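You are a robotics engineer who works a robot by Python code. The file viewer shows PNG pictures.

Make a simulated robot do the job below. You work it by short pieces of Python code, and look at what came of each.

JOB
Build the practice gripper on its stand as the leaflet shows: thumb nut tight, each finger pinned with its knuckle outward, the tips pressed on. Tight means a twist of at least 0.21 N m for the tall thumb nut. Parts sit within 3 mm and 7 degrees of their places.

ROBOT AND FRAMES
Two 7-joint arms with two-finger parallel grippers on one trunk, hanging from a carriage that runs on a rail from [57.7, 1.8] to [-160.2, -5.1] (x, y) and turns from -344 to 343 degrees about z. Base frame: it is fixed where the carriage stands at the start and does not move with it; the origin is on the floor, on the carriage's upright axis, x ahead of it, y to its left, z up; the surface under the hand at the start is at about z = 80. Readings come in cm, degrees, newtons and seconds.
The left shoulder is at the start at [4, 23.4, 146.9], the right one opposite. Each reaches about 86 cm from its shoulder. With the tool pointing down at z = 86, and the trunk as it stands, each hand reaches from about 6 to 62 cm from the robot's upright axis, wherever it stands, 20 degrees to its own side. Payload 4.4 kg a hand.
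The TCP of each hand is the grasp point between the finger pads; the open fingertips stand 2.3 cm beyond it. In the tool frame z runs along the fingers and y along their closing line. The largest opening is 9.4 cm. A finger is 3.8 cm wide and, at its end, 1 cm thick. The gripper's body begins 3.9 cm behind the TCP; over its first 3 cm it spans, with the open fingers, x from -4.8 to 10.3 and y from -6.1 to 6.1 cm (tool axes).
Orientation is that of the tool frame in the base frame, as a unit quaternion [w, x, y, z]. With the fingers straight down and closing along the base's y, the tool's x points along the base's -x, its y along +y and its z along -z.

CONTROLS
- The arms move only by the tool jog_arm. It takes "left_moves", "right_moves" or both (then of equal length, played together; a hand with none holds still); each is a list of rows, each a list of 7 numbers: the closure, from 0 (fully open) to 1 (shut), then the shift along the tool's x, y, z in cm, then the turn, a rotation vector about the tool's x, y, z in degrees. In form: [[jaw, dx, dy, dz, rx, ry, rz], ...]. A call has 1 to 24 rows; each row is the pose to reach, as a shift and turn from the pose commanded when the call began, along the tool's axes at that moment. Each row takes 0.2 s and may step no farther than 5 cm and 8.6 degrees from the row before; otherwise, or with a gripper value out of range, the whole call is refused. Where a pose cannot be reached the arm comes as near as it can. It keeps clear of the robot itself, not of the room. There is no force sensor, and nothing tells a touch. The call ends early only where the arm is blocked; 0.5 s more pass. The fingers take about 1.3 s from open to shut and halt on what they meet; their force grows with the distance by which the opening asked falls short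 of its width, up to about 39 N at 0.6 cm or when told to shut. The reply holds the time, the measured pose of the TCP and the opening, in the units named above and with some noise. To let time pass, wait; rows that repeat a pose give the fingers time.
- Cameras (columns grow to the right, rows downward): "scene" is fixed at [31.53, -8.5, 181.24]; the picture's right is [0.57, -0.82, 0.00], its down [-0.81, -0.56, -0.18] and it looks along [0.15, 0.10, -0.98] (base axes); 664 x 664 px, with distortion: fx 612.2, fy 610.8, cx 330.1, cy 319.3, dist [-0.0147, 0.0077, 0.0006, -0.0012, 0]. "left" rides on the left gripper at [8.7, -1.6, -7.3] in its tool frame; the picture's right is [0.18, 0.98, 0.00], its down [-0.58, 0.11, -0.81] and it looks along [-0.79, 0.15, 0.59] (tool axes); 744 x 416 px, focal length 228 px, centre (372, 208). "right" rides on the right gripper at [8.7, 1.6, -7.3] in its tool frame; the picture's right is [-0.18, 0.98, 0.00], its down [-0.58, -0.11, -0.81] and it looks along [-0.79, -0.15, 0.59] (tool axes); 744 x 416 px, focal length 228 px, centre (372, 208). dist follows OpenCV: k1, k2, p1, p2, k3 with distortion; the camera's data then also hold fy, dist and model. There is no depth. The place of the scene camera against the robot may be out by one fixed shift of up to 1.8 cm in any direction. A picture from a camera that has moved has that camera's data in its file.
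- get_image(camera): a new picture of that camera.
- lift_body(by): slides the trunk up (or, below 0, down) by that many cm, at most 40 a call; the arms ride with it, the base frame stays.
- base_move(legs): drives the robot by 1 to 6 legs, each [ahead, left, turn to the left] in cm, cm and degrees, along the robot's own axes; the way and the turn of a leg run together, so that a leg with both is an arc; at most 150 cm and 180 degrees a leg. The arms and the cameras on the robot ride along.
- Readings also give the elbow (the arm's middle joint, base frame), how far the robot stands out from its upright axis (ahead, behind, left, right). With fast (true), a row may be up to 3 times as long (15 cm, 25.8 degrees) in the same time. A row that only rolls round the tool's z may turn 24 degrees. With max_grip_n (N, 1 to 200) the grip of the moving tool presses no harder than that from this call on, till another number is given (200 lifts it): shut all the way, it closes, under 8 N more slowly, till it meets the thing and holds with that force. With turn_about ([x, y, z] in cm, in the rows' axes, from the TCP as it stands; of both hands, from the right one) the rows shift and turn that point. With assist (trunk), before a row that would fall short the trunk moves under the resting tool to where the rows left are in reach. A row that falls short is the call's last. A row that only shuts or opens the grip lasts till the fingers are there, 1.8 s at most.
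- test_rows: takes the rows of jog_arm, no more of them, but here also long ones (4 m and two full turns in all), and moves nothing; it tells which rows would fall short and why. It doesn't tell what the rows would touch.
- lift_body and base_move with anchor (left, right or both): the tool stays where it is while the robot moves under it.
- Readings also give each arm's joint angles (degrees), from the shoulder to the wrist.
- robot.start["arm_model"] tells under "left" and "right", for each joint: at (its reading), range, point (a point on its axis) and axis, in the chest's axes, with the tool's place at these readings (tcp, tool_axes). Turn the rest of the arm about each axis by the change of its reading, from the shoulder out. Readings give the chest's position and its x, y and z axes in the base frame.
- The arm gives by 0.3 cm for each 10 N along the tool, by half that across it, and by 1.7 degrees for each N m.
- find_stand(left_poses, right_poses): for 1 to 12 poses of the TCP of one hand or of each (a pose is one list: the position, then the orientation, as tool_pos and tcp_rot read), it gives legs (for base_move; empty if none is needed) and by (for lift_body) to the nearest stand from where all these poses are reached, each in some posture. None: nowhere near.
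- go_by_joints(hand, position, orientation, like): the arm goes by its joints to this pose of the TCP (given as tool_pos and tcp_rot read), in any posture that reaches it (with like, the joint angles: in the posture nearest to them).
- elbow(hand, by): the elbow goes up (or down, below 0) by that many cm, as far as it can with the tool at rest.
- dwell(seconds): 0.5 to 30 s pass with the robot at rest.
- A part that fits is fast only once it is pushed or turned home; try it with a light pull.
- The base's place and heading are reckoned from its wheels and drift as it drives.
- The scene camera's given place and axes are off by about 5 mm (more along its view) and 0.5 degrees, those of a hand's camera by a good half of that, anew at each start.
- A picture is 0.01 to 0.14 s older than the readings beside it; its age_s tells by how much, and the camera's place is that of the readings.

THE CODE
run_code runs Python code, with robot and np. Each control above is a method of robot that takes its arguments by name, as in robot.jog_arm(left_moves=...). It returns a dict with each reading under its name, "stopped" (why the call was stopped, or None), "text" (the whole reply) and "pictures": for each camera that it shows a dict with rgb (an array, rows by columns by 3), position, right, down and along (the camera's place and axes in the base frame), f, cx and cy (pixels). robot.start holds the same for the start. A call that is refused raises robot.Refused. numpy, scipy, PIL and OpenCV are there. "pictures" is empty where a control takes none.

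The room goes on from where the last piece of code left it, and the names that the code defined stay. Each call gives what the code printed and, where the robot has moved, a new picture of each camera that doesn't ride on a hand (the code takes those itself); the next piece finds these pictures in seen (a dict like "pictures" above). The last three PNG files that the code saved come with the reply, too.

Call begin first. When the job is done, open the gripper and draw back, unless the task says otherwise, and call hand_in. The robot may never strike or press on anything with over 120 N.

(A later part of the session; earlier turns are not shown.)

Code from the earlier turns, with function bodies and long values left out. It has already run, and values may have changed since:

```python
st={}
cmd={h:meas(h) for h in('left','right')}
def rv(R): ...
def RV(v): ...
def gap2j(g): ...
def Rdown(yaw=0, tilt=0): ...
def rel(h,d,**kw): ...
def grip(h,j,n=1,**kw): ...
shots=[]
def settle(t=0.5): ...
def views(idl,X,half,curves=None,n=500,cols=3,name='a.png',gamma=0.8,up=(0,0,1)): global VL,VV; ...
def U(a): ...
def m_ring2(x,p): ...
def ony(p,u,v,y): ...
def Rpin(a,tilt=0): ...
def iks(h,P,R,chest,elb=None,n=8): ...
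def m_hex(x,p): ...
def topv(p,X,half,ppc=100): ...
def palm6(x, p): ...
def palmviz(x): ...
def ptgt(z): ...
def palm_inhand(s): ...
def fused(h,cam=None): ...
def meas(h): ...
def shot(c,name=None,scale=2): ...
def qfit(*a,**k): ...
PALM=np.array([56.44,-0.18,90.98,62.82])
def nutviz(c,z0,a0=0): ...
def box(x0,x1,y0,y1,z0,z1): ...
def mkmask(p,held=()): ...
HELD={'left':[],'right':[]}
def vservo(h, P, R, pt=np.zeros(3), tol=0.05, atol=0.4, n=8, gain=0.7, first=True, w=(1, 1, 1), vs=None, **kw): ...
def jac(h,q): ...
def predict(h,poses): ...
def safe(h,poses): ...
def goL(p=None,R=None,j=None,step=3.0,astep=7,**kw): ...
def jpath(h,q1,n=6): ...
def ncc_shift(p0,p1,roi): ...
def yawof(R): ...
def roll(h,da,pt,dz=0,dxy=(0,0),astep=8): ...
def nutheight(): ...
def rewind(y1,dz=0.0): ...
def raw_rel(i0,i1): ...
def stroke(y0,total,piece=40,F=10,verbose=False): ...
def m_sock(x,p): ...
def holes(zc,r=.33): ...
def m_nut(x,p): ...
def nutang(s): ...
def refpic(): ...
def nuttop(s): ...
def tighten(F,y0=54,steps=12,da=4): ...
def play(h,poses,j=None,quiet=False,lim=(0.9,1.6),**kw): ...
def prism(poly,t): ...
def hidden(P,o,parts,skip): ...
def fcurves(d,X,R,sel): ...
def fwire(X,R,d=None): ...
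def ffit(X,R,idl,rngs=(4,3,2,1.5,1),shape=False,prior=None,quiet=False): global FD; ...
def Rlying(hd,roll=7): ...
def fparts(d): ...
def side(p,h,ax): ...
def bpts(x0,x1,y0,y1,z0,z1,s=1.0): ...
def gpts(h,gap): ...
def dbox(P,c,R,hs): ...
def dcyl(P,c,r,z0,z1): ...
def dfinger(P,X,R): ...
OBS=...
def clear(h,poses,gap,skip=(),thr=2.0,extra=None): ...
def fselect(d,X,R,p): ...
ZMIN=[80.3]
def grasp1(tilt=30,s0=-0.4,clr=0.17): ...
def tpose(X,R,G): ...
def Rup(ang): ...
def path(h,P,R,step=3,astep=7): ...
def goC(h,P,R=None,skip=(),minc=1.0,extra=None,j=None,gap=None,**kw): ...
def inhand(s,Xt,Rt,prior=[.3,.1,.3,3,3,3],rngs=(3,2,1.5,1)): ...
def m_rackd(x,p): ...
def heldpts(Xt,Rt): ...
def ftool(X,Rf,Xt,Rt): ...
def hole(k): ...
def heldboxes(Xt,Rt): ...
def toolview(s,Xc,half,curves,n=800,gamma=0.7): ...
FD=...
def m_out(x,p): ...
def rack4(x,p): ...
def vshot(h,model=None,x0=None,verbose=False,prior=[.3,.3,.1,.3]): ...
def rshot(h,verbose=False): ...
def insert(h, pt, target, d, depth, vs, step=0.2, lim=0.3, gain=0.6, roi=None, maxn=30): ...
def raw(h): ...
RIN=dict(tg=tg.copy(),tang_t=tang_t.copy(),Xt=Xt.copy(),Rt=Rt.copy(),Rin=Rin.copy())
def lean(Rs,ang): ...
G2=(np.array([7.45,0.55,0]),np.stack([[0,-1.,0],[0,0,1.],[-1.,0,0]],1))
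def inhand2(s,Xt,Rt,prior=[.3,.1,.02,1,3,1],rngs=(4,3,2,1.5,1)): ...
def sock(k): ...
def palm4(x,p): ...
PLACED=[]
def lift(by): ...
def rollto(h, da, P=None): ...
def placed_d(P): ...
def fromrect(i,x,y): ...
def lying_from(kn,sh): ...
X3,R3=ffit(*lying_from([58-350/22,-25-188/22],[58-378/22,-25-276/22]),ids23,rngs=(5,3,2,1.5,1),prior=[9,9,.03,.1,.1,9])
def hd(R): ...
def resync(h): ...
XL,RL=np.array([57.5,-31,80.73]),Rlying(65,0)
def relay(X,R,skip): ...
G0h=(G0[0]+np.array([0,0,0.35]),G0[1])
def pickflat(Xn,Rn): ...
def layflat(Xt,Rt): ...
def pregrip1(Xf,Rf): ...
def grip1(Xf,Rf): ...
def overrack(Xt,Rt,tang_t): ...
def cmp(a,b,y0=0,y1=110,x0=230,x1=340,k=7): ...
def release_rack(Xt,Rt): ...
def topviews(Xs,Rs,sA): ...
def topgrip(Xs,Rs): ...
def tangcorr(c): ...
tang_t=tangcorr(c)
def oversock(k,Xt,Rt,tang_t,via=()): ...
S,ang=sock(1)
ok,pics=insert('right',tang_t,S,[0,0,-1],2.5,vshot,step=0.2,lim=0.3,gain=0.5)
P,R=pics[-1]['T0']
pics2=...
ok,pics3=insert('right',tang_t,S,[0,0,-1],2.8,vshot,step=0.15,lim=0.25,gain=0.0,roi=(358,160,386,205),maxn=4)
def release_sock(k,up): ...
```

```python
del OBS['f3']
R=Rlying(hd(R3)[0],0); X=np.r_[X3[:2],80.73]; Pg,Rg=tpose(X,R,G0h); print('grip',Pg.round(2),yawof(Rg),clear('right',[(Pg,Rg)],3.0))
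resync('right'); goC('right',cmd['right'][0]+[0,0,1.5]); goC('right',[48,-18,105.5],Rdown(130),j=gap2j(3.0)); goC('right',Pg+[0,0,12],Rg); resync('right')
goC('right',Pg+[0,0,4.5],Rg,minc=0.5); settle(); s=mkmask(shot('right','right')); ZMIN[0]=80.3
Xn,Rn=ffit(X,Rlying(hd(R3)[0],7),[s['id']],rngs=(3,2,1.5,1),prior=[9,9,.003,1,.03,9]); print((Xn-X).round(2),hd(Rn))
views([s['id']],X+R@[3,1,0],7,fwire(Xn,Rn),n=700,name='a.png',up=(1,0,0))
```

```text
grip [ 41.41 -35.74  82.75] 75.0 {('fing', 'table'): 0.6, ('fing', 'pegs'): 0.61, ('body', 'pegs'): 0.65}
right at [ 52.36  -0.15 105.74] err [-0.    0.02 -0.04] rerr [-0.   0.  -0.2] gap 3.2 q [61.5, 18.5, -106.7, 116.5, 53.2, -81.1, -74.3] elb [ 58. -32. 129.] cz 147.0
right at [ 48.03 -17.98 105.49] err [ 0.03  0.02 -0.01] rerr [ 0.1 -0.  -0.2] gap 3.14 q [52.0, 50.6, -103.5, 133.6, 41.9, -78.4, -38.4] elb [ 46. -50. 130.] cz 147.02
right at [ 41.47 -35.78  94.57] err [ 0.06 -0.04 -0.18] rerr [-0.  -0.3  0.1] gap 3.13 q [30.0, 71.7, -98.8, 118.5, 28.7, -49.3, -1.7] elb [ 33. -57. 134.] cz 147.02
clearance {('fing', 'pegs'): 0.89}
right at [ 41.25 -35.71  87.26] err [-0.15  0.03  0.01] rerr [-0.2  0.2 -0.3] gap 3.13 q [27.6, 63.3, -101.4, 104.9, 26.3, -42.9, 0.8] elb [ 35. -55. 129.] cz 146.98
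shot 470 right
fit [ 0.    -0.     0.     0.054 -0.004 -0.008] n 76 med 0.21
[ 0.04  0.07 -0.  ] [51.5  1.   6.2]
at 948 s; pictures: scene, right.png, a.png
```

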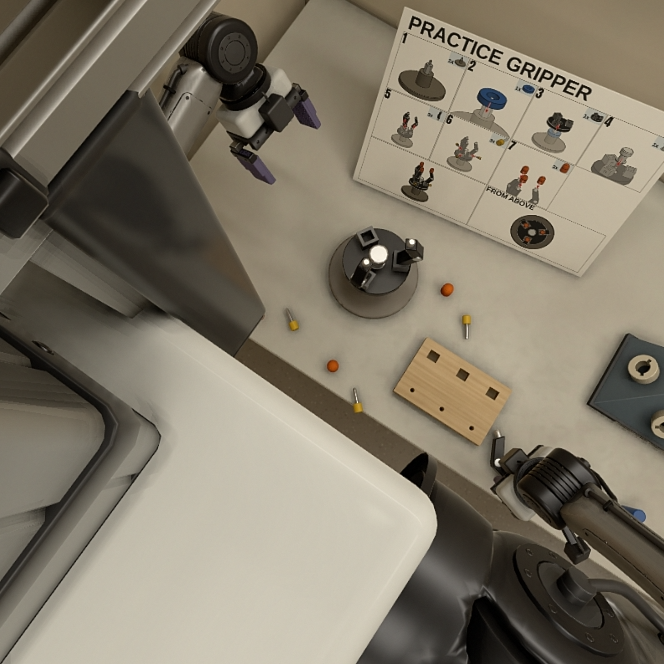

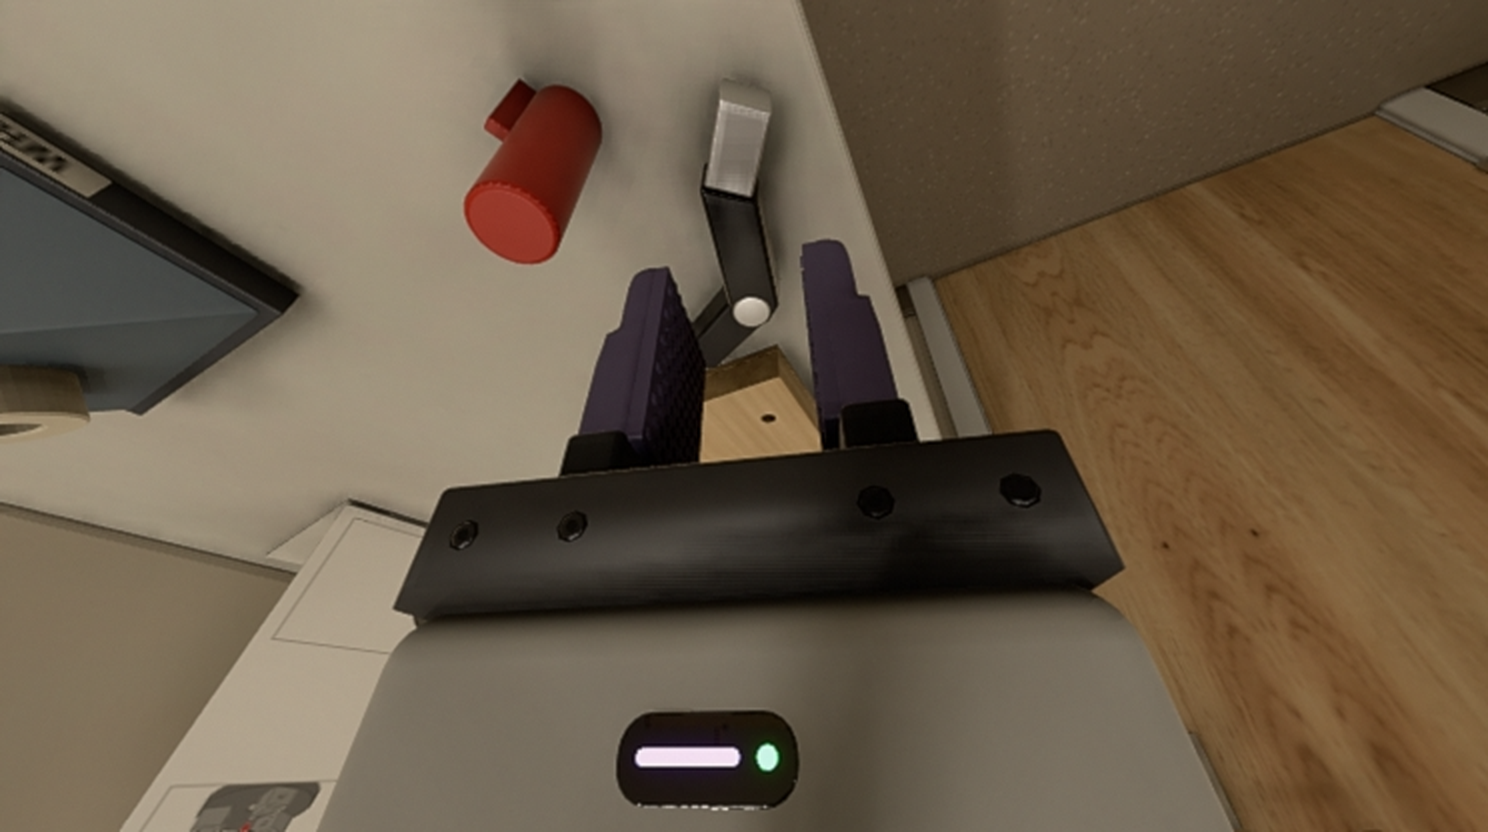

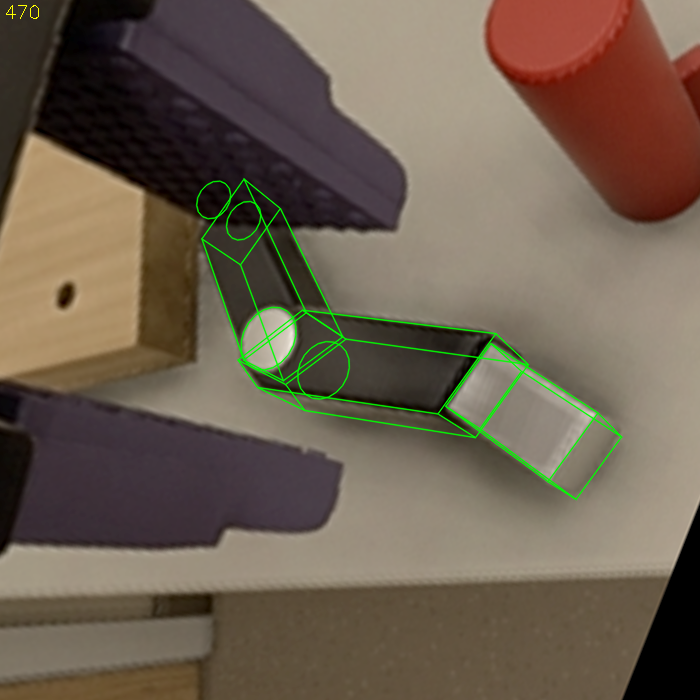

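```python
b,c=pickflat(Xn,Rn); assert 1.5<st['right_finger_gap']<1.8
ZMIN[0]=0; Xt2,Rt2=inhand2(c,G0h[1].T@(-G0h[0]),G0h[1].T,prior=[.3,.1,.3,3,3,3])
s=layflat(Xt2,Rt2); ZMIN[0]=80.3
Xf,Rf=ffit(XL,Rlying(65.5,7),[s['id']],rngs=(4,3,2,1.5,1),prior=[9,9,.003,1,.03,9]); print(Xf.round(2),hd(Rf))
sprev=s['id']; Xf,Rf=pregrip1(Xf,Rf)
```

```text
right servo 2 at [ 41.38 -35.65  83.89] res [ 0.02 -0.01  0.06] [-0.1  0.1 -0. ] gap 3.16 q [26.0, 59.1, -101.5, 97.7, 25.8, -39.2, -0.7] elb [ 36. -53. 127.]
right servo 0 at [ 41.34 -35.69  82.75] res [0.06 0.03 0.  ] [-0.1  0.2 -0.1] gap 3.16 q [25.3, 57.7, -101.4, 95.1, 25.6, -37.9, -0.8] elb [ 36. -53. 127.]
right at [ 41.33 -35.69  82.73] err [-0.3  -0.07  0.11] rerr [ 0.1 -0.1 -0.2] gap 1.68 q [25.3, 57.7, -101.4, 95.1, 25.6, -37.9, -0.8] elb [ 36. -53. 127.] cz 146.98
right at [ 41.33 -35.69  82.73] err [-0.3  -0.07  0.11] rerr [ 0.1 -0.1 -0.2] gap 1.67 q [25.3, 57.7, -101.4, 95.1, 25.6, -37.9, -0.8] elb [ 36. -53. 127.] cz 146.98
right at [ 41.41 -35.59  90.87] err [-0.23  0.02  0.25] rerr [ 0.1 -0.1 -0.3] gap 1.67 q [28.7, 67.4, -100.1, 111.9, 27.2, -46.0, -1.9] elb [ 34. -56. 132.] cz 146.97
shot 472 right
in-hand change [-0.1  -0.01  0.04  0.61 -2.07 -0.16] med 0.13
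lay [ 57.5  -29.15  82.75] 90.00000000000001 {('held', 'table'): -0.02, ('fing', 'table'): 0.6, ('fing', 'rack'): 1.8}
right at [ 41.53 -35.61  93.07] err [0.1  0.1  0.07] rerr [ 0. -0.  0.] gap 1.67 q [32.0, 69.8, -102.3, 116.0, 28.0, -47.7, -1.5] elb [ 34. -57. 133.] cz 146.68
right at [ 57.48 -29.12  92.8 ] err [-0.02  0.03 -0.2 ] rerr [-0.   0.5  0.2] gap 1.67 q [47.1, 53.3, -100.6, 101.1, 50.0, -54.8, -26.4] elb [ 44. -51. 130.] cz 146.99
clearance {('held', 'table'): 1.28, ('fing', 'table'): 1.9}
right at [ 57.27 -29.12  84.04] err [-0.23  0.03 -0.01] rerr [-0.1 -0.3  0.1] gap 1.67 q [40.2, 44.9, -100.7, 84.0, 48.4, -45.4, -29.4] elb [ 44. -47. 125.] cz 146.99
right servo 1 at [ 57.53 -29.22  83.74] res [-0.03  0.07  0.01] [ 0.2  0.3 -0. ] gap 1.67 q [40.1, 44.4, -100.7, 83.0, 48.7, -45.0, -29.8] elb [ 45. -47. 124.]
right at [ 57.5  -29.24  82.73] err [-0.05 -0.03 -0.03] rerr [-0.2 -0.5  0.1] gap 1.67 q [39.4, 43.3, -100.7, 80.7, 49.1, -43.8, -30.6] elb [ 44. -46. 124.] cz 146.99
right at [ 57.49 -29.25  82.71] err [-0.06 -0.03 -0.04] rerr [-0.2 -0.4  0.1] gap 2.85 q [39.4, 43.3, -100.7, 80.7, 49.1, -43.8, -30.6] elb [ 44. -46. 124.] cz 146.99
right at [ 57.62 -29.33  89.21] err [ 0.07 -0.11 -0.04] rerr [-0.2 -0.5  0. ] gap 2.85 q [44.4, 50.1, -100.9, 94.4, 48.7, -50.7, -27.1] elb [ 45. -50. 128.] cz 146.99
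shot 474 right
fit [ 0.    -0.    -0.    -0.021 -0.004  0.009] n 78 med 0.22
[ 57.53 -31.11  80.73] [65.6  0.9  6.6]
right at [ 57.67 -29.08  91.23] err [0.01 0.25 0.04] rerr [ 0.1 -0.   0. ] gap 3.36 q [45.7, 51.8, -100.4, 98.2, 49.0, -53.0, -26.5] elb [ 45. -50. 129.] cz 146.99
right at [ 59.93 -24.62  89.94] err [-0.13  0.23  0.01] rerr [ 0.3  0.3 -0.5] gap 3.36 q [45.8, 29.3, -95.2, 72.3, 65.6, -91.1, 12.1] elb [ 51. -38. 123.] cz 147.02
right at [ 59.96 -24.8   85.42] err [-0.09  0.06 -0.01] rerr [-0.1  0.   0.2] gap 3.36 q [42.7, 24.3, -95.5, 60.7, 63.6, -86.3, 7.2] elb [ 50. -35. 121.] cz 147.02
shot 475 right
fit [ 0.006  0.004  0.     0.009 -0.003  0.013] n 132 med 0.36
[ 0.    0.02 -0.03] [66.4  2.2  6. ]
at 976 s; pictures: scene, right.png, a.png
```

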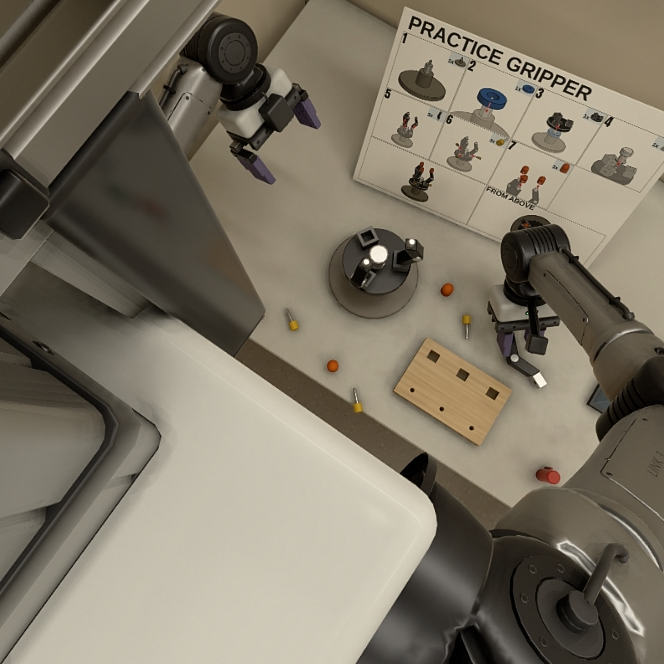

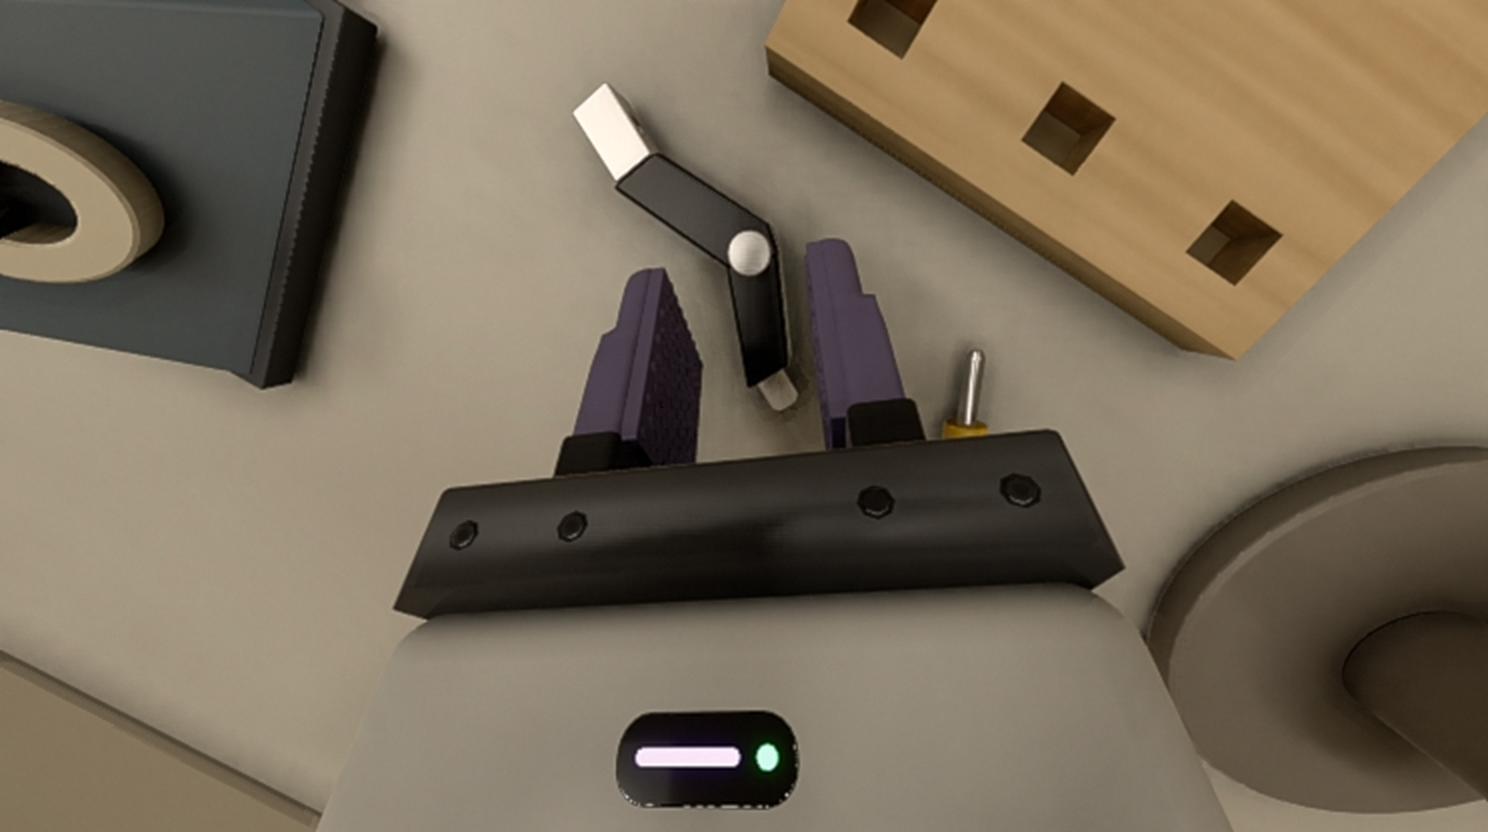

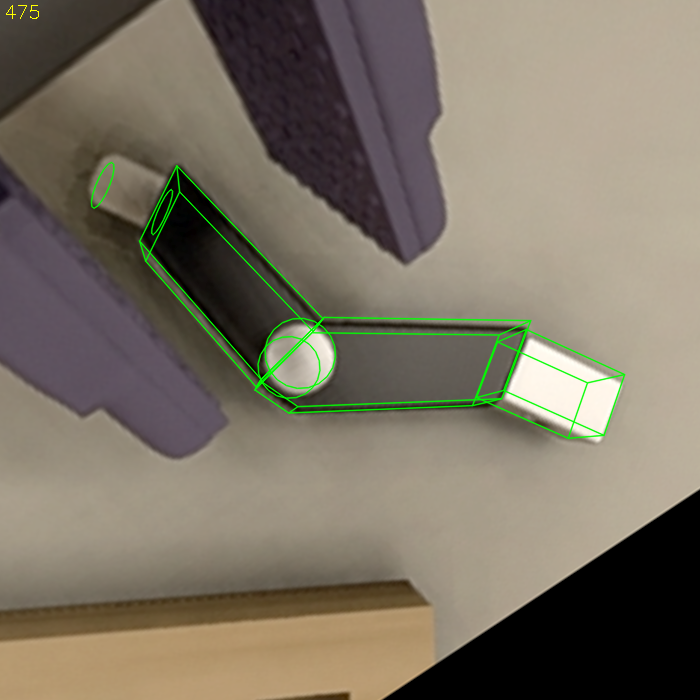

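```python
c2=shots[404]
Xt,Rt,b,c=grip1(Xf,Rf); assert 1.4<st['right_finger_gap']<1.65
ZMIN[0]=0; Xa,Ra=inhand2(c,Xt,Rt,prior=[.3,.1,.3,3,3,3]); ta=Xa+Ra@[FD[0],0,0]; tb=Xt+Rt@[FD[0],0,0]
print('tang',ta.round(2),tb.round(2),'(finger 2: 5.11 -4.04 6.62, used 5.08 -4.045 6.62)',ncc_shift(c2,c,(262,26,320,90)))
tang_t=(ta+tb)/2+[-0.03,0,0]; assert np.linalg.norm(tang_t-[5.15,-4.05,6.62])<0.35
Xt=Xt+tang_t-tb
s,Rin=overrack(Xt,Rt,tang_t)
cmp(s,shots[419])
```

```text
right servo 1 at [ 59.95 -24.77  83.76] res [ 0.02 -0.03 -0.03] [-0.1  0.1 -0.2] gap 3.36 q [41.5, 21.9, -95.6, 55.7, 62.9, -84.3, 4.9] elb [ 50. -34. 120.]
right servo 2 at [ 59.93 -24.78  83.01] res [ 0.04 -0.01 -0.05] [ 0.3 -0.3  0.3] gap 3.36 q [40.9, 20.6, -95.4, 52.7, 63.0, -83.8, 3.9] elb [ 50. -33. 119.]
right at [ 59.94 -24.8   83.01] err [ 0.01 -0.09  0.08] rerr [-0.1 -0.1  0.2] gap 1.56 q [40.9, 20.7, -95.3, 52.8, 63.0, -83.7, 3.8] elb [ 50. -33. 119.] cz 147.02
right at [ 59.98 -24.74  83.01] err [ 0.04 -0.04  0.08] rerr [-0.2 -0.1  0.1] gap 1.5 q [40.9, 20.6, -95.3, 52.7, 63.0, -83.7, 3.9] elb [ 50. -33. 119.] cz 147.03
fit [-0.     0.001  0.001  0.001  0.     0.02 ] n 59 med 0.2
vs finger 1 [-0.13 -0.01  0.08] [-0.1 -0.3  0.3]
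right at [ 59.85 -24.67  91.35] err [-0.08  0.03 -0.07] rerr [-0.1 -0.2  0.1] gap 1.5 q [46.5, 30.7, -94.9, 75.9, 65.2, -93.1, 13.3] elb [ 51. -39. 123.] cz 146.99
shot 477 right
in-hand change [ 0.01  0.01 -0.05 -0.28 -0.51  0.21] med 0.21
tang [ 5.12 -4.04  6.68] [ 5.12 -4.06  6.71] (finger 2: 5.11 -4.04 6.62, used 5.08 -4.045 6.62) [ 0.03 -1.06  1.  ]
right at [ 57.03 -24.3   95.79] err [ 0.03 -0.3  -0.21] rerr [ 0.  -0.1  0.1] gap 1.5 q [48.3, 36.2, -95.2, 90.2, 66.7, -97.3, 21.0] elb [ 51. -42. 125.] cz 146.97
right at [ 50.11 -19.54  95.08] err [-0.02 -0.03 -0.09] rerr [ 0.1 -0.2 -0. ] gap 1.5 q [21.7, 53.1, -73.2, 94.7, 116.5, -48.3, -78.7] elb [ 36. -51. 124.] cz 146.88
clearance {('held', 'rack'): 1.5}
right at [ 50.24 -18.27  92.5 ] err [ 0.11 -0.26  0.13] rerr [-0.3  0.4  0. ] gap 1.5 q [21.1, 49.0, -73.5, 89.7, 115.6, -48.4, -79.6] elb [ 37. -49. 122.] cz 146.88
right vservo 8 shot 487 res [0.03 0.   0.05] [-0.1  0.1 -0. ] corr [0. 0. 0. 0.] q [21.1, 47.8, -74.6, 87.4, 117.0, -47.7, -82.3] elb [ 37. -48. 122.]
at 1002 s; pictures: scene, right.png, a.png
```

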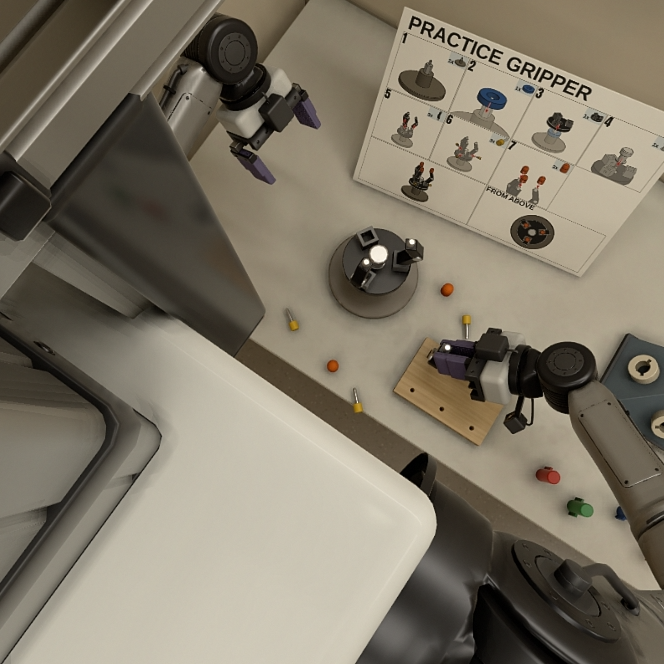

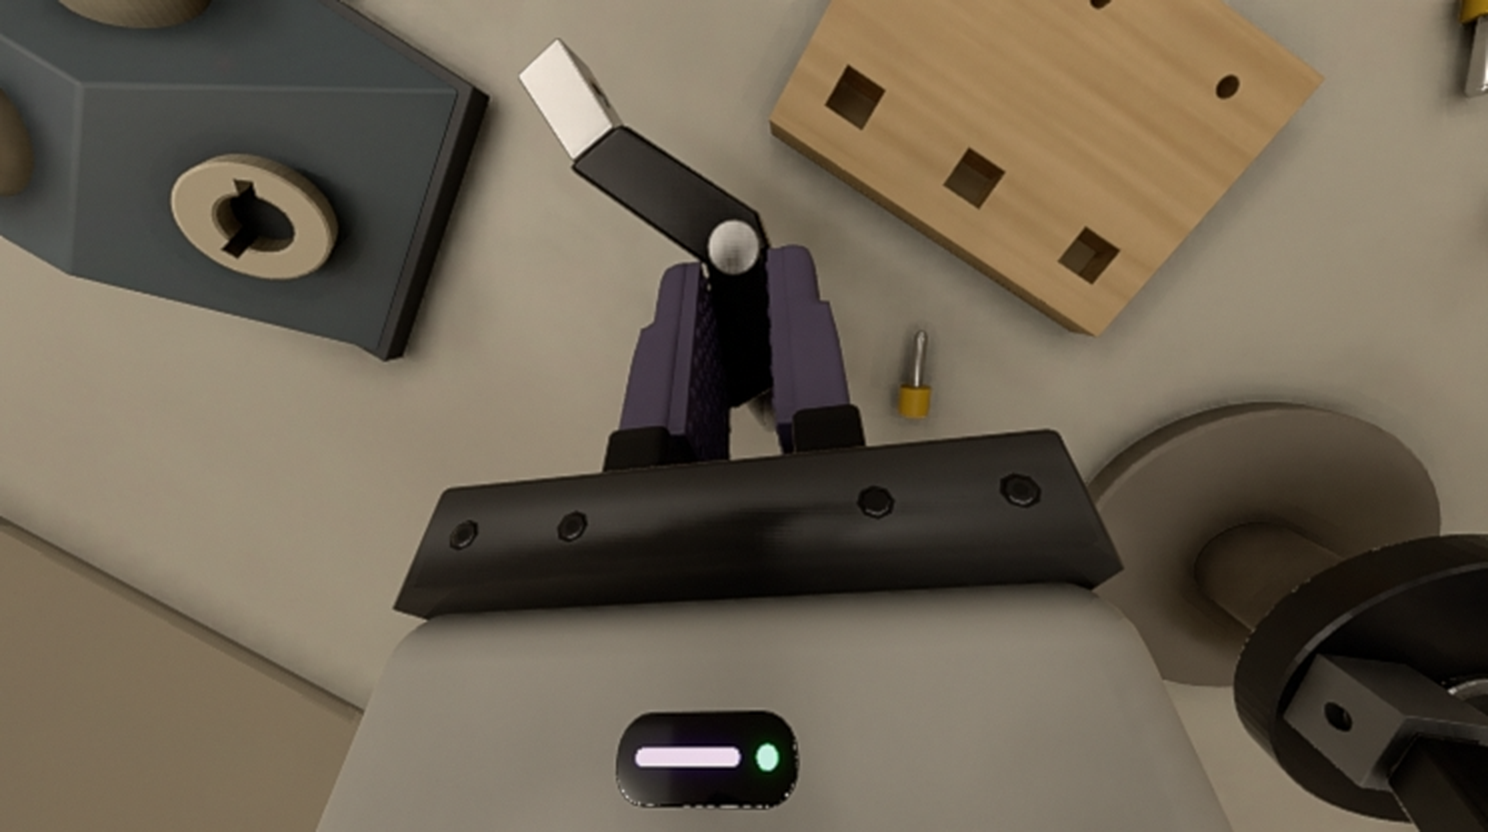

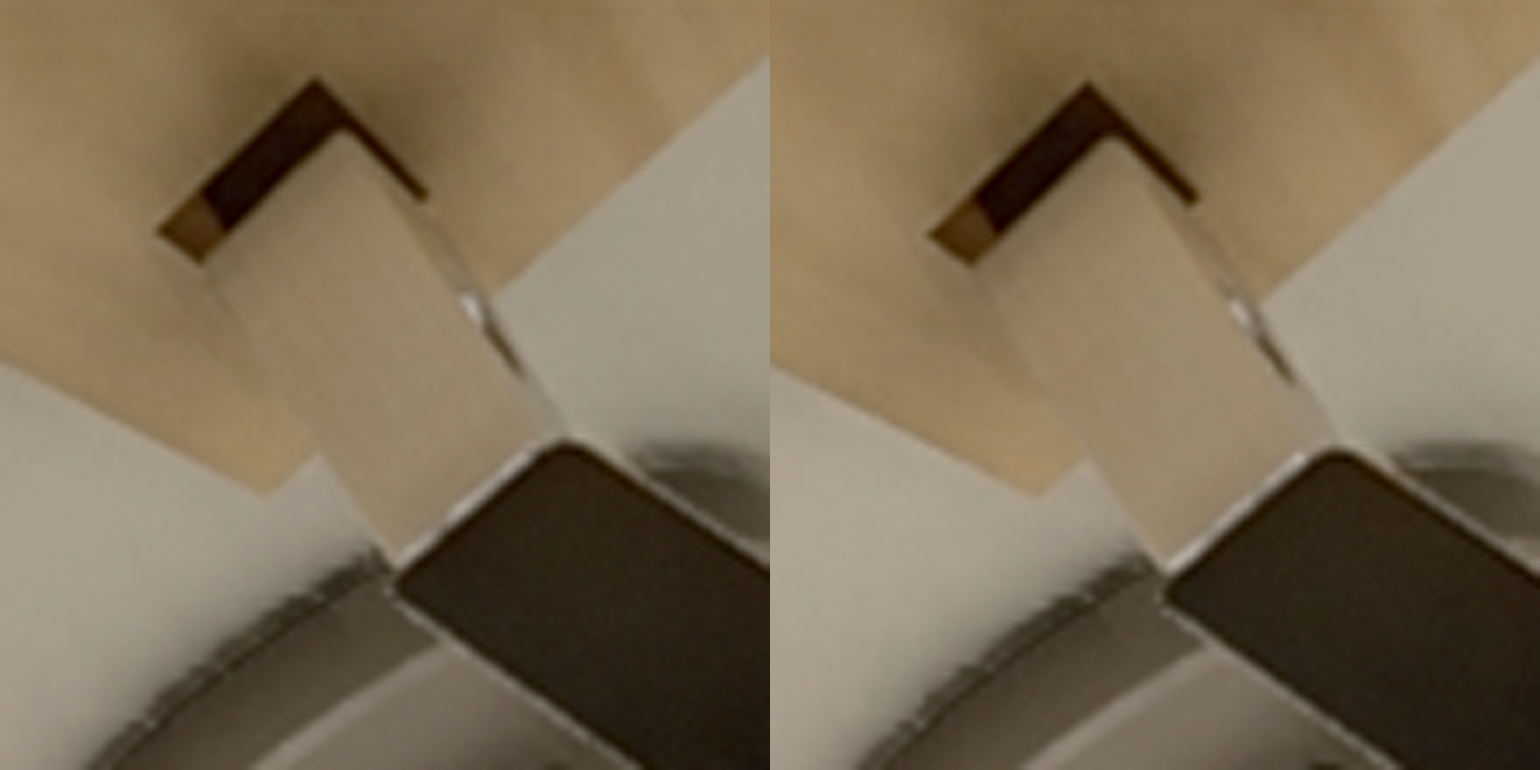

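```python
ok,pics=insert('right',tang_t,RIN['tg']+[-0.02,0.01,0],[0,0,-1],2.0,raw,step=0.2,lim=0.27,gain=0.5)
P,R=pics[-1]['T']; dep=RIN['tg'][2]-(P+R@tang_t)[2]; print(dep)
if dep>1.6:
    Xs,Rs,sA=release_rack(Xt,Rt); Xs,Rs=topviews(Xs,Rs,sA)
else: cmp(pics[-1],shots[431])
```

```text
489 depth 0.06 side [-0.08  0.11  0.  ] lag 0.04 corr [0. 0. 0. 0.] 
490 depth 0.33 side [0.03 0.07 0.  ] lag -0.02 corr [0. 0. 0. 0.] 
491 depth 0.5 side [-0.03  0.05  0.  ] lag -0.0 corr [0. 0. 0. 0.] 
492 depth 0.6 side [0.03 0.   0.  ] lag 0.1 corr [0. 0. 0. 0.] 
493 depth 0.82 side [-0.01 -0.01  0.  ] lag 0.08 corr [0. 0. 0. 0.] 
494 depth 1.05 side [-0.04  0.05  0.  ] lag 0.05 corr [0. 0. 0. 0.] 
495 depth 1.25 side [-0.01  0.03  0.  ] lag 0.04 corr [0. 0. 0. 0.] 
496 depth 1.48 side [ 0.03 -0.04  0.  ] lag 0.01 corr [0. 0. 0. 0.] 
497 depth 1.74 side [ 0.02 -0.    0.  ] lag -0.04 corr [0. 0. 0. 0.] 
498 depth 1.77 side [0.06 0.03 0.  ] lag 0.12 corr [0. 0. 0. 0.] 
499 depth 1.76 side [0.13 0.08 0.  ] lag 0.32 corr [0. 0. 0. 0.] 
contact
1.7619503497120377
right at [ 50.18 -18.14  89.47] err [-0.03 -0.13  0.07] rerr [0.1 0.2 0. ] gap 3.42 q [19.9, 45.6, -73.4, 82.9, 117.9, -49.1, -85.5] elb [ 37. -47. 121.] cz 146.89
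right at [ 51.79 -23.01  92.68] err [-0.03 -0.1  -0.08] rerr [-0.  -0.1  0.1] gap 3.42 q [20.7, 51.6, -70.3, 85.4, 120.4, -54.1, -86.5] elb [ 36. -50. 123.] cz 146.89
shot 500 right
fit [ 0.01  -0.038  0.024  0.353  0.004 -0.568] n 52 med 0.16
[ 50.24 -15.52  82.55] [5.2 0.3 5.1]
right at [ 51.66 -22.95  95.43] err [-0.15  0.01 -0.22] rerr [-0.1  0.  -0. ] gap 3.42 q [22.3, 55.0, -71.5, 91.4, 120.3, -52.6, -83.0] elb [ 36. -52. 125.] cz 146.89
right at [ 50.21 -19.42  97.71] err [-0.09  0.08  0.11] rerr [-0.4 -0.2  0. ] gap 3.42 q [30.6, 54.9, -84.3, 119.2, 42.2, -56.9, -18.0] elb [ 39. -51. 126.] cz 146.91
right at [ 49.85 -16.01  96.63] err [0.05 0.19 0.13] rerr [-0.4  0.2  0.2] gap 3.42 q [40.8, 43.4, -97.6, 117.3, 37.2, -73.9, -50.6] elb [ 45. -46. 124.] cz 146.91
clearance {('fing', 'inrack'): 1.71}
right at [ 48.57 -15.73  95.05] err [-0.01 -0.11  0.14] rerr [ 0.2 -0.3 -0.3] gap 3.42 q [48.2, 40.9, -112.7, 117.3, 28.5, -67.9, -89.1] elb [ 48. -45. 126.] cz 146.91
shot 503 right
fit [ 0.005 -0.006 -0.004 -0.127 -0.062 -0.103] n 250 med 0.37
[ 50.37 -15.96  82.64] [1.2 0.7 5.4]
at 1026 s; pictures: scene, right.png, a.png
```

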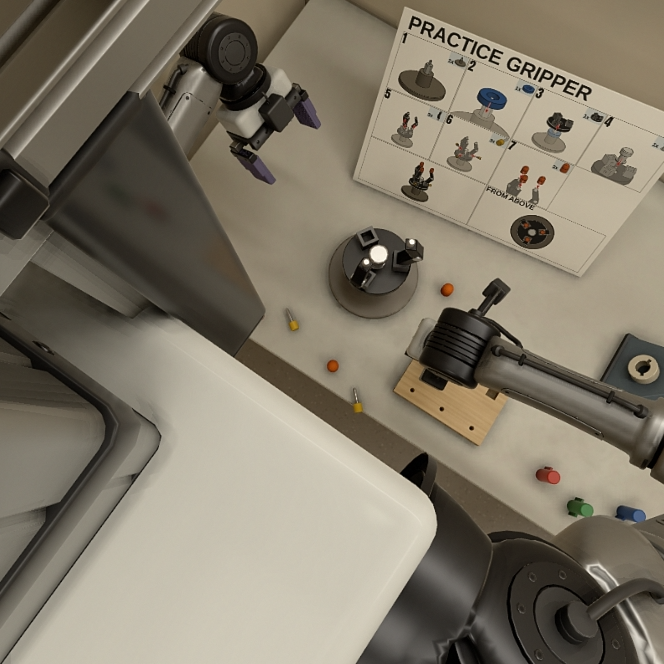

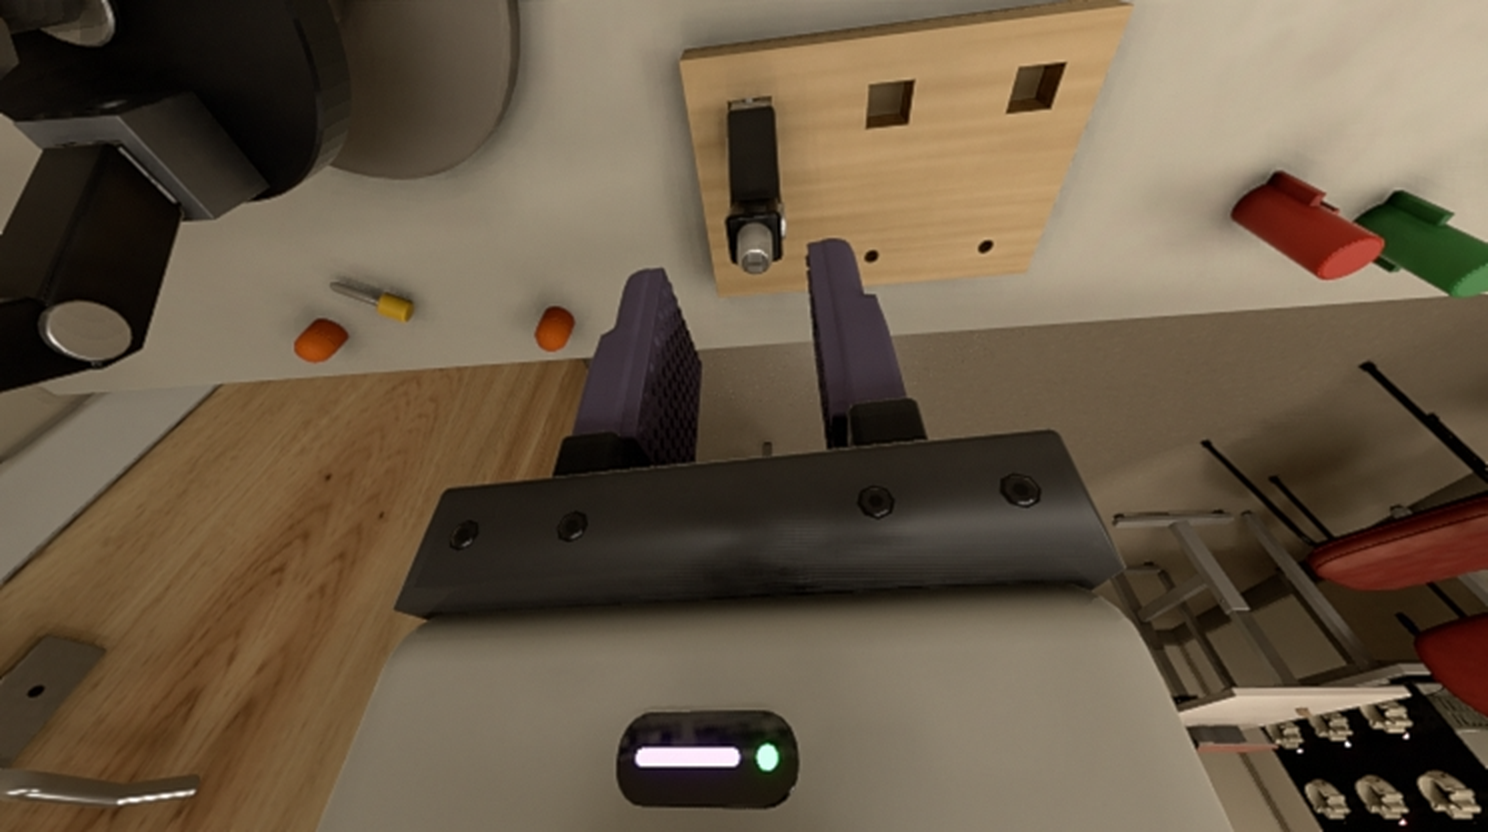

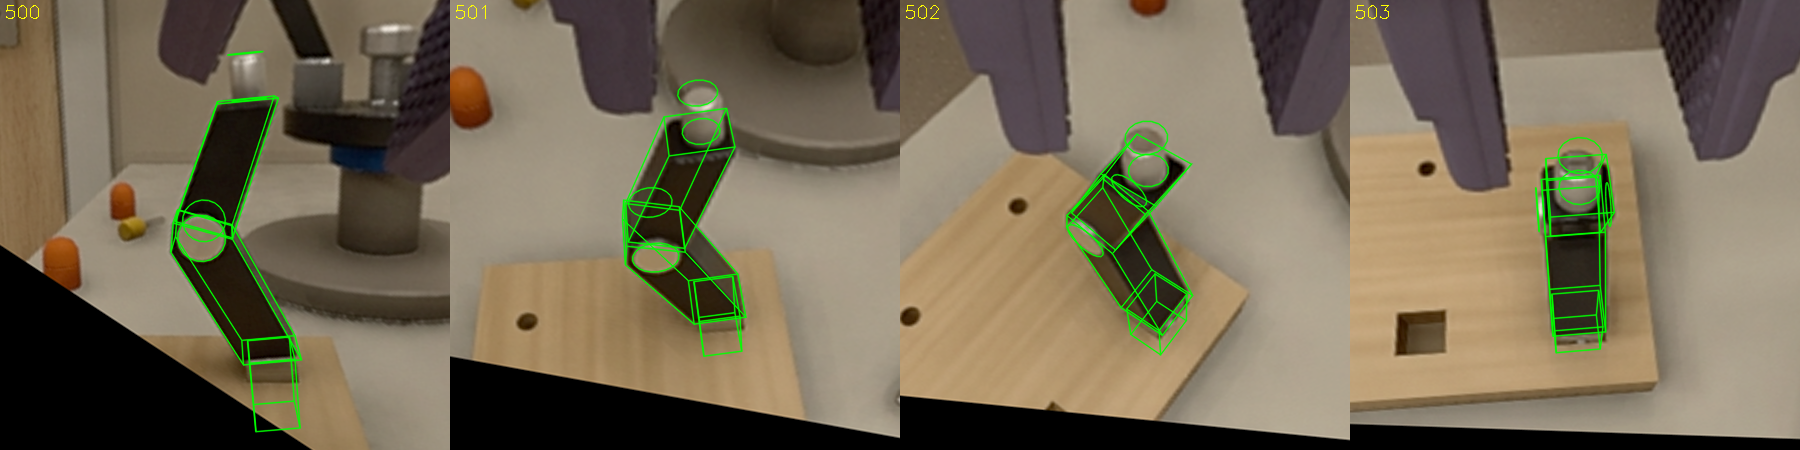

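```python
a,b,c=topgrip(Xs,Rs); assert 1.5<st['right_finger_gap']<1.75
tang_t=tangcorr(c); print(tang_t); assert np.linalg.norm(tang_t-[.49,.02,9.93])<0.25
Rt=RV([0.0,-0.3,0])@G2[1].T; Xt=tang_t-Rt@[FD[0],0,0]
S,ang=sock(0)
s,Rin=oversock(0,Xt,Rt,tang_t,via=[([52,-14,112.5],Rdown(120)),(S*[1,1,0]+U(ang)*1.5+[0,0,112.5],Rdown(ang))])
```

```text
grip [ 49.12 -15.94  90.  ] [ 0.094 -0.005 -0.996] -177.598692894396
right servo 1 at [ 48.83 -15.89  92.96] res [ 0.01 -0.04  0.03] [ 0.  -0.1 -0.2] gap 3.42 q [45.9, 40.0, -111.7, 113.6, 27.6, -66.5, -86.2] elb [ 48. -45. 125.]
right servo 1 at [ 49.12 -15.94  90.04] res [ 0.   -0.   -0.04] [ 0.  -0.1 -0.2] gap 3.42 q [44.7, 37.9, -112.9, 107.8, 26.8, -62.6, -86.1] elb [ 48. -43. 124.]
right at [ 49.06 -15.94  90.03] err [-0.16 -0.03  0.03] rerr [-0.1  0.2 -0.1] gap 1.67 q [44.6, 37.9, -112.8, 107.8, 26.9, -62.7, -85.8] elb [ 48. -43. 124.] cz 146.86
right at [ 49.06 -15.94  90.03] err [-0.16 -0.03  0.03] rerr [-0.1  0.2 -0.1] gap 1.63 q [44.6, 37.9, -112.8, 107.8, 26.9, -62.7, -85.8] elb [ 48. -43. 124.] cz 146.87
right at [ 48.78 -15.85  96.5 ] err [-0.27  0.05  0.11] rerr [-0.1  0.3 -0.1] gap 1.62 q [48.9, 41.7, -111.6, 119.8, 29.7, -70.5, -84.9] elb [ 48. -45. 126.] cz 146.86
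shot 506 right
shift px [-1.    0.27  0.99] [-0.13  1.66  0.98] -> cm [-0.005 -0.067  0.   ]
[ 0.48506952 -0.04701374  9.93      ]
right at [ 48.72 -15.77 104.33] err [-0.13  0.06 -0.17] rerr [ 0. -0.  0.] gap 1.62 q [54.7, 45.0, -109.0, 132.2, 35.5, -79.0, -83.7] elb [ 49. -47. 129.] cz 146.86
right at [ 51.89 -13.83 112.44] err [-0.11  0.17 -0.06] rerr [ 0.  -0.2  0.1] gap 1.62 q [52.5, 44.1, -88.0, 135.4, 53.8, -92.0, -29.7] elb [ 50. -46. 129.] cz 146.93
right at [ 58.99   4.49 112.24] err [-0.03  0.29 -0.26] rerr [ 0.1 -0.5  0.3] gap 1.62 q [50.2, 12.6, -79.0, 108.6, 52.5, -101.9, 28.4] elb [ 56. -28. 124.] cz 146.84
right at [ 58.32   3.62 103.82] err [-0.15  0.15 -0.29] rerr [-0.  -0.3  0.4] gap 1.62 q [44.8, 13.7, -83.8, 101.3, 45.7, -93.2, 24.3] elb [ 53. -28. 121.] cz 146.84
right vservo 2 shot 509 res [ 0.02  0.01 -0.04] [0.1 0.2 0. ] corr [ 0.1   0.1  -0.29  0.17] q [43.9, 13.7, -85.3, 98.7, 44.6, -90.4, 24.0] elb [ 52. -28. 120.]
at 1048 s; pictures: scene, right.png, a.png
```

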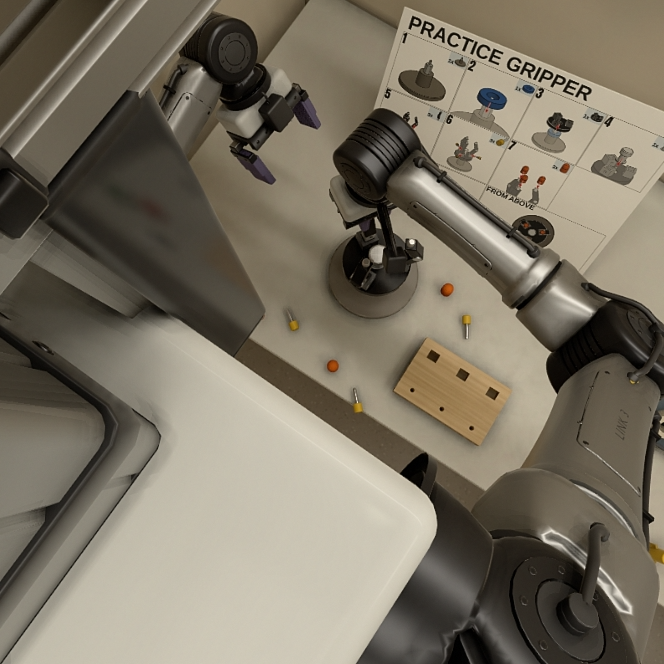

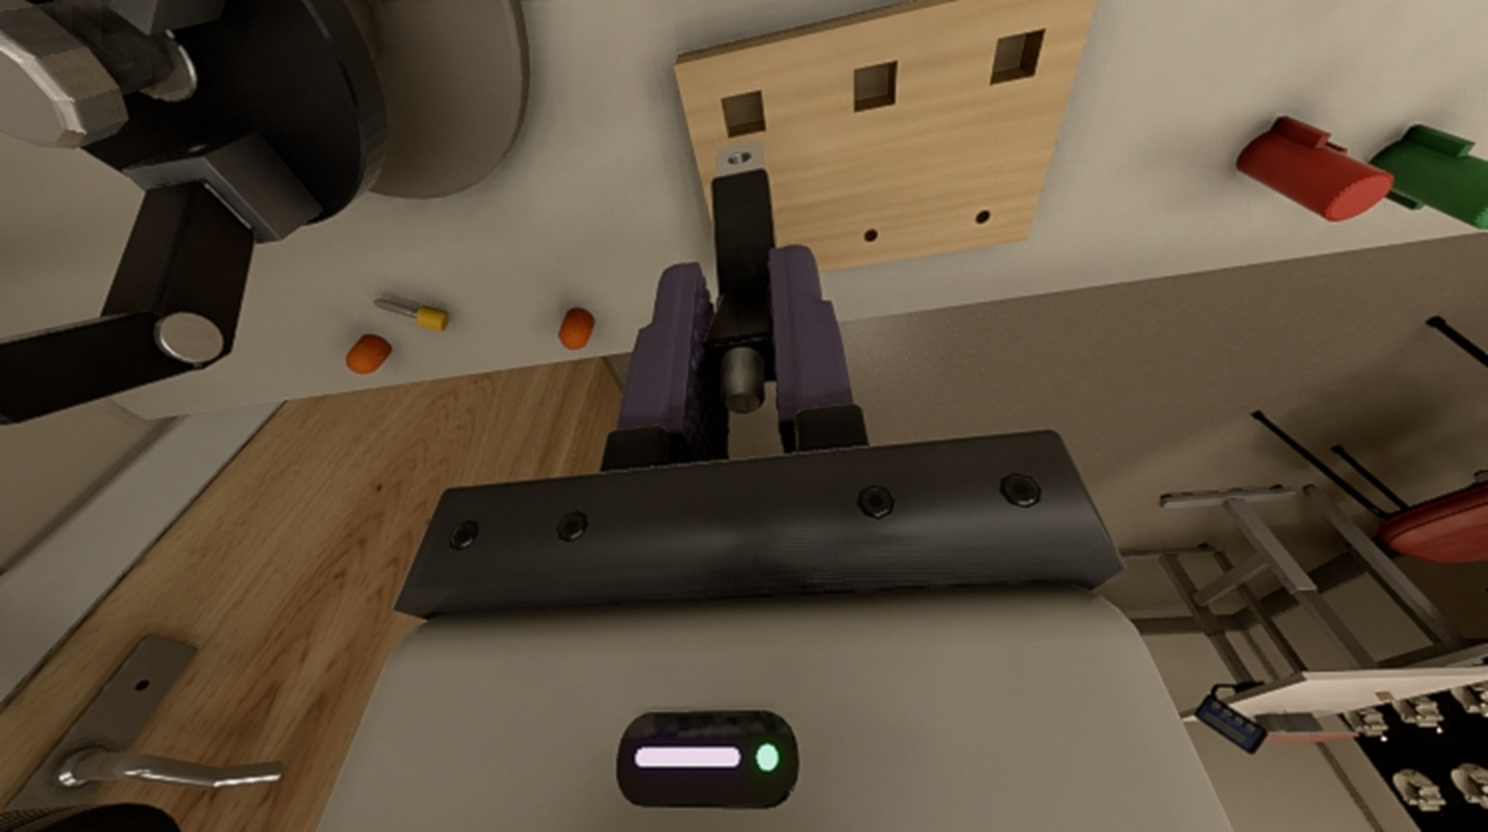

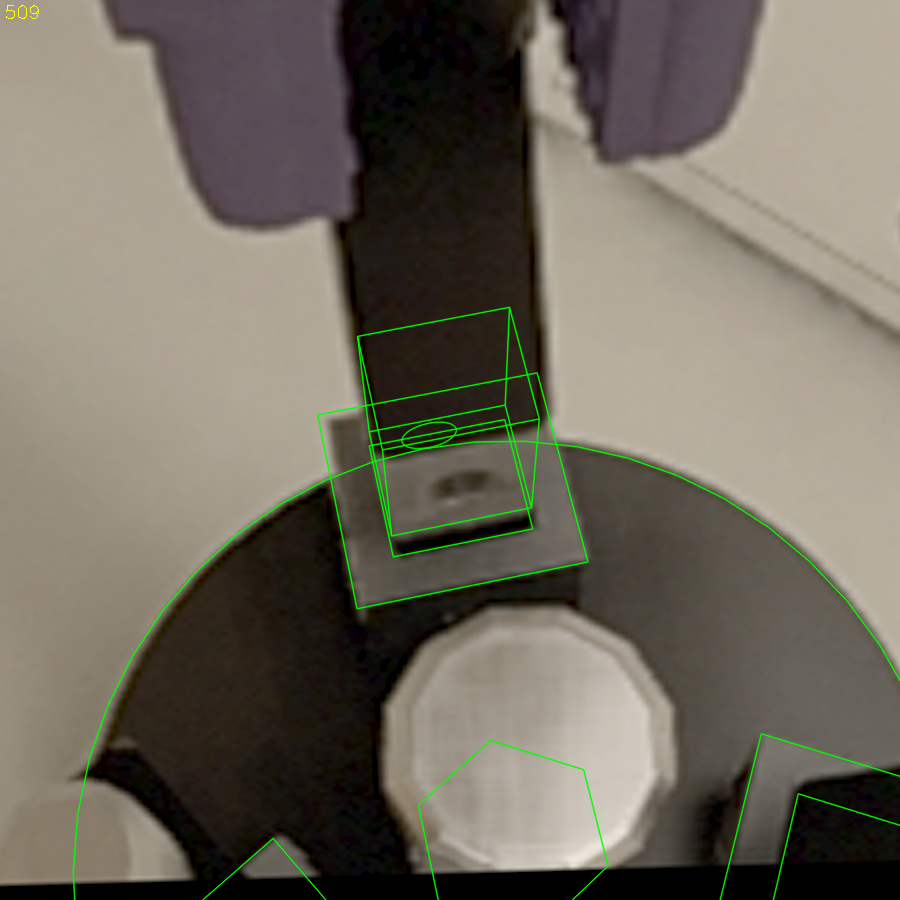

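```python
L=[]
for pr in([.3,.3,.1,.3],[.3,.3,.02,.2],[.1,.1,.005,.1]):
    s=vshot('right',prior=pr,verbose=True); L.append(s['id']); P,R=s['T']; print((P+R@tang_t-S).round(2))
s=raw('right'); L.append(s['id']); P,R=s['T']; print('raw',(P+R@tang_t-S).round(2))
views(L,PALM[:3]+U(ang)*2,5.5,palmviz(np.array([*PALM[:3],0,0,PALM[3]])),n=750,cols=2,gamma=0.5)
```

```text
vshot 510 corr [ 0.1   0.1  -0.29  0.18]
[-0.02 -0.02  0.54]
vshot 511 corr [-0.02  0.05 -0.01  0.19]
[-0.14 -0.06  0.82]
vshot 512 corr [-0.03  0.05 -0.    0.03]
[-0.14 -0.07  0.83]
raw [-0.11 -0.12  0.83]
at 1048 s; pictures: a.png
```

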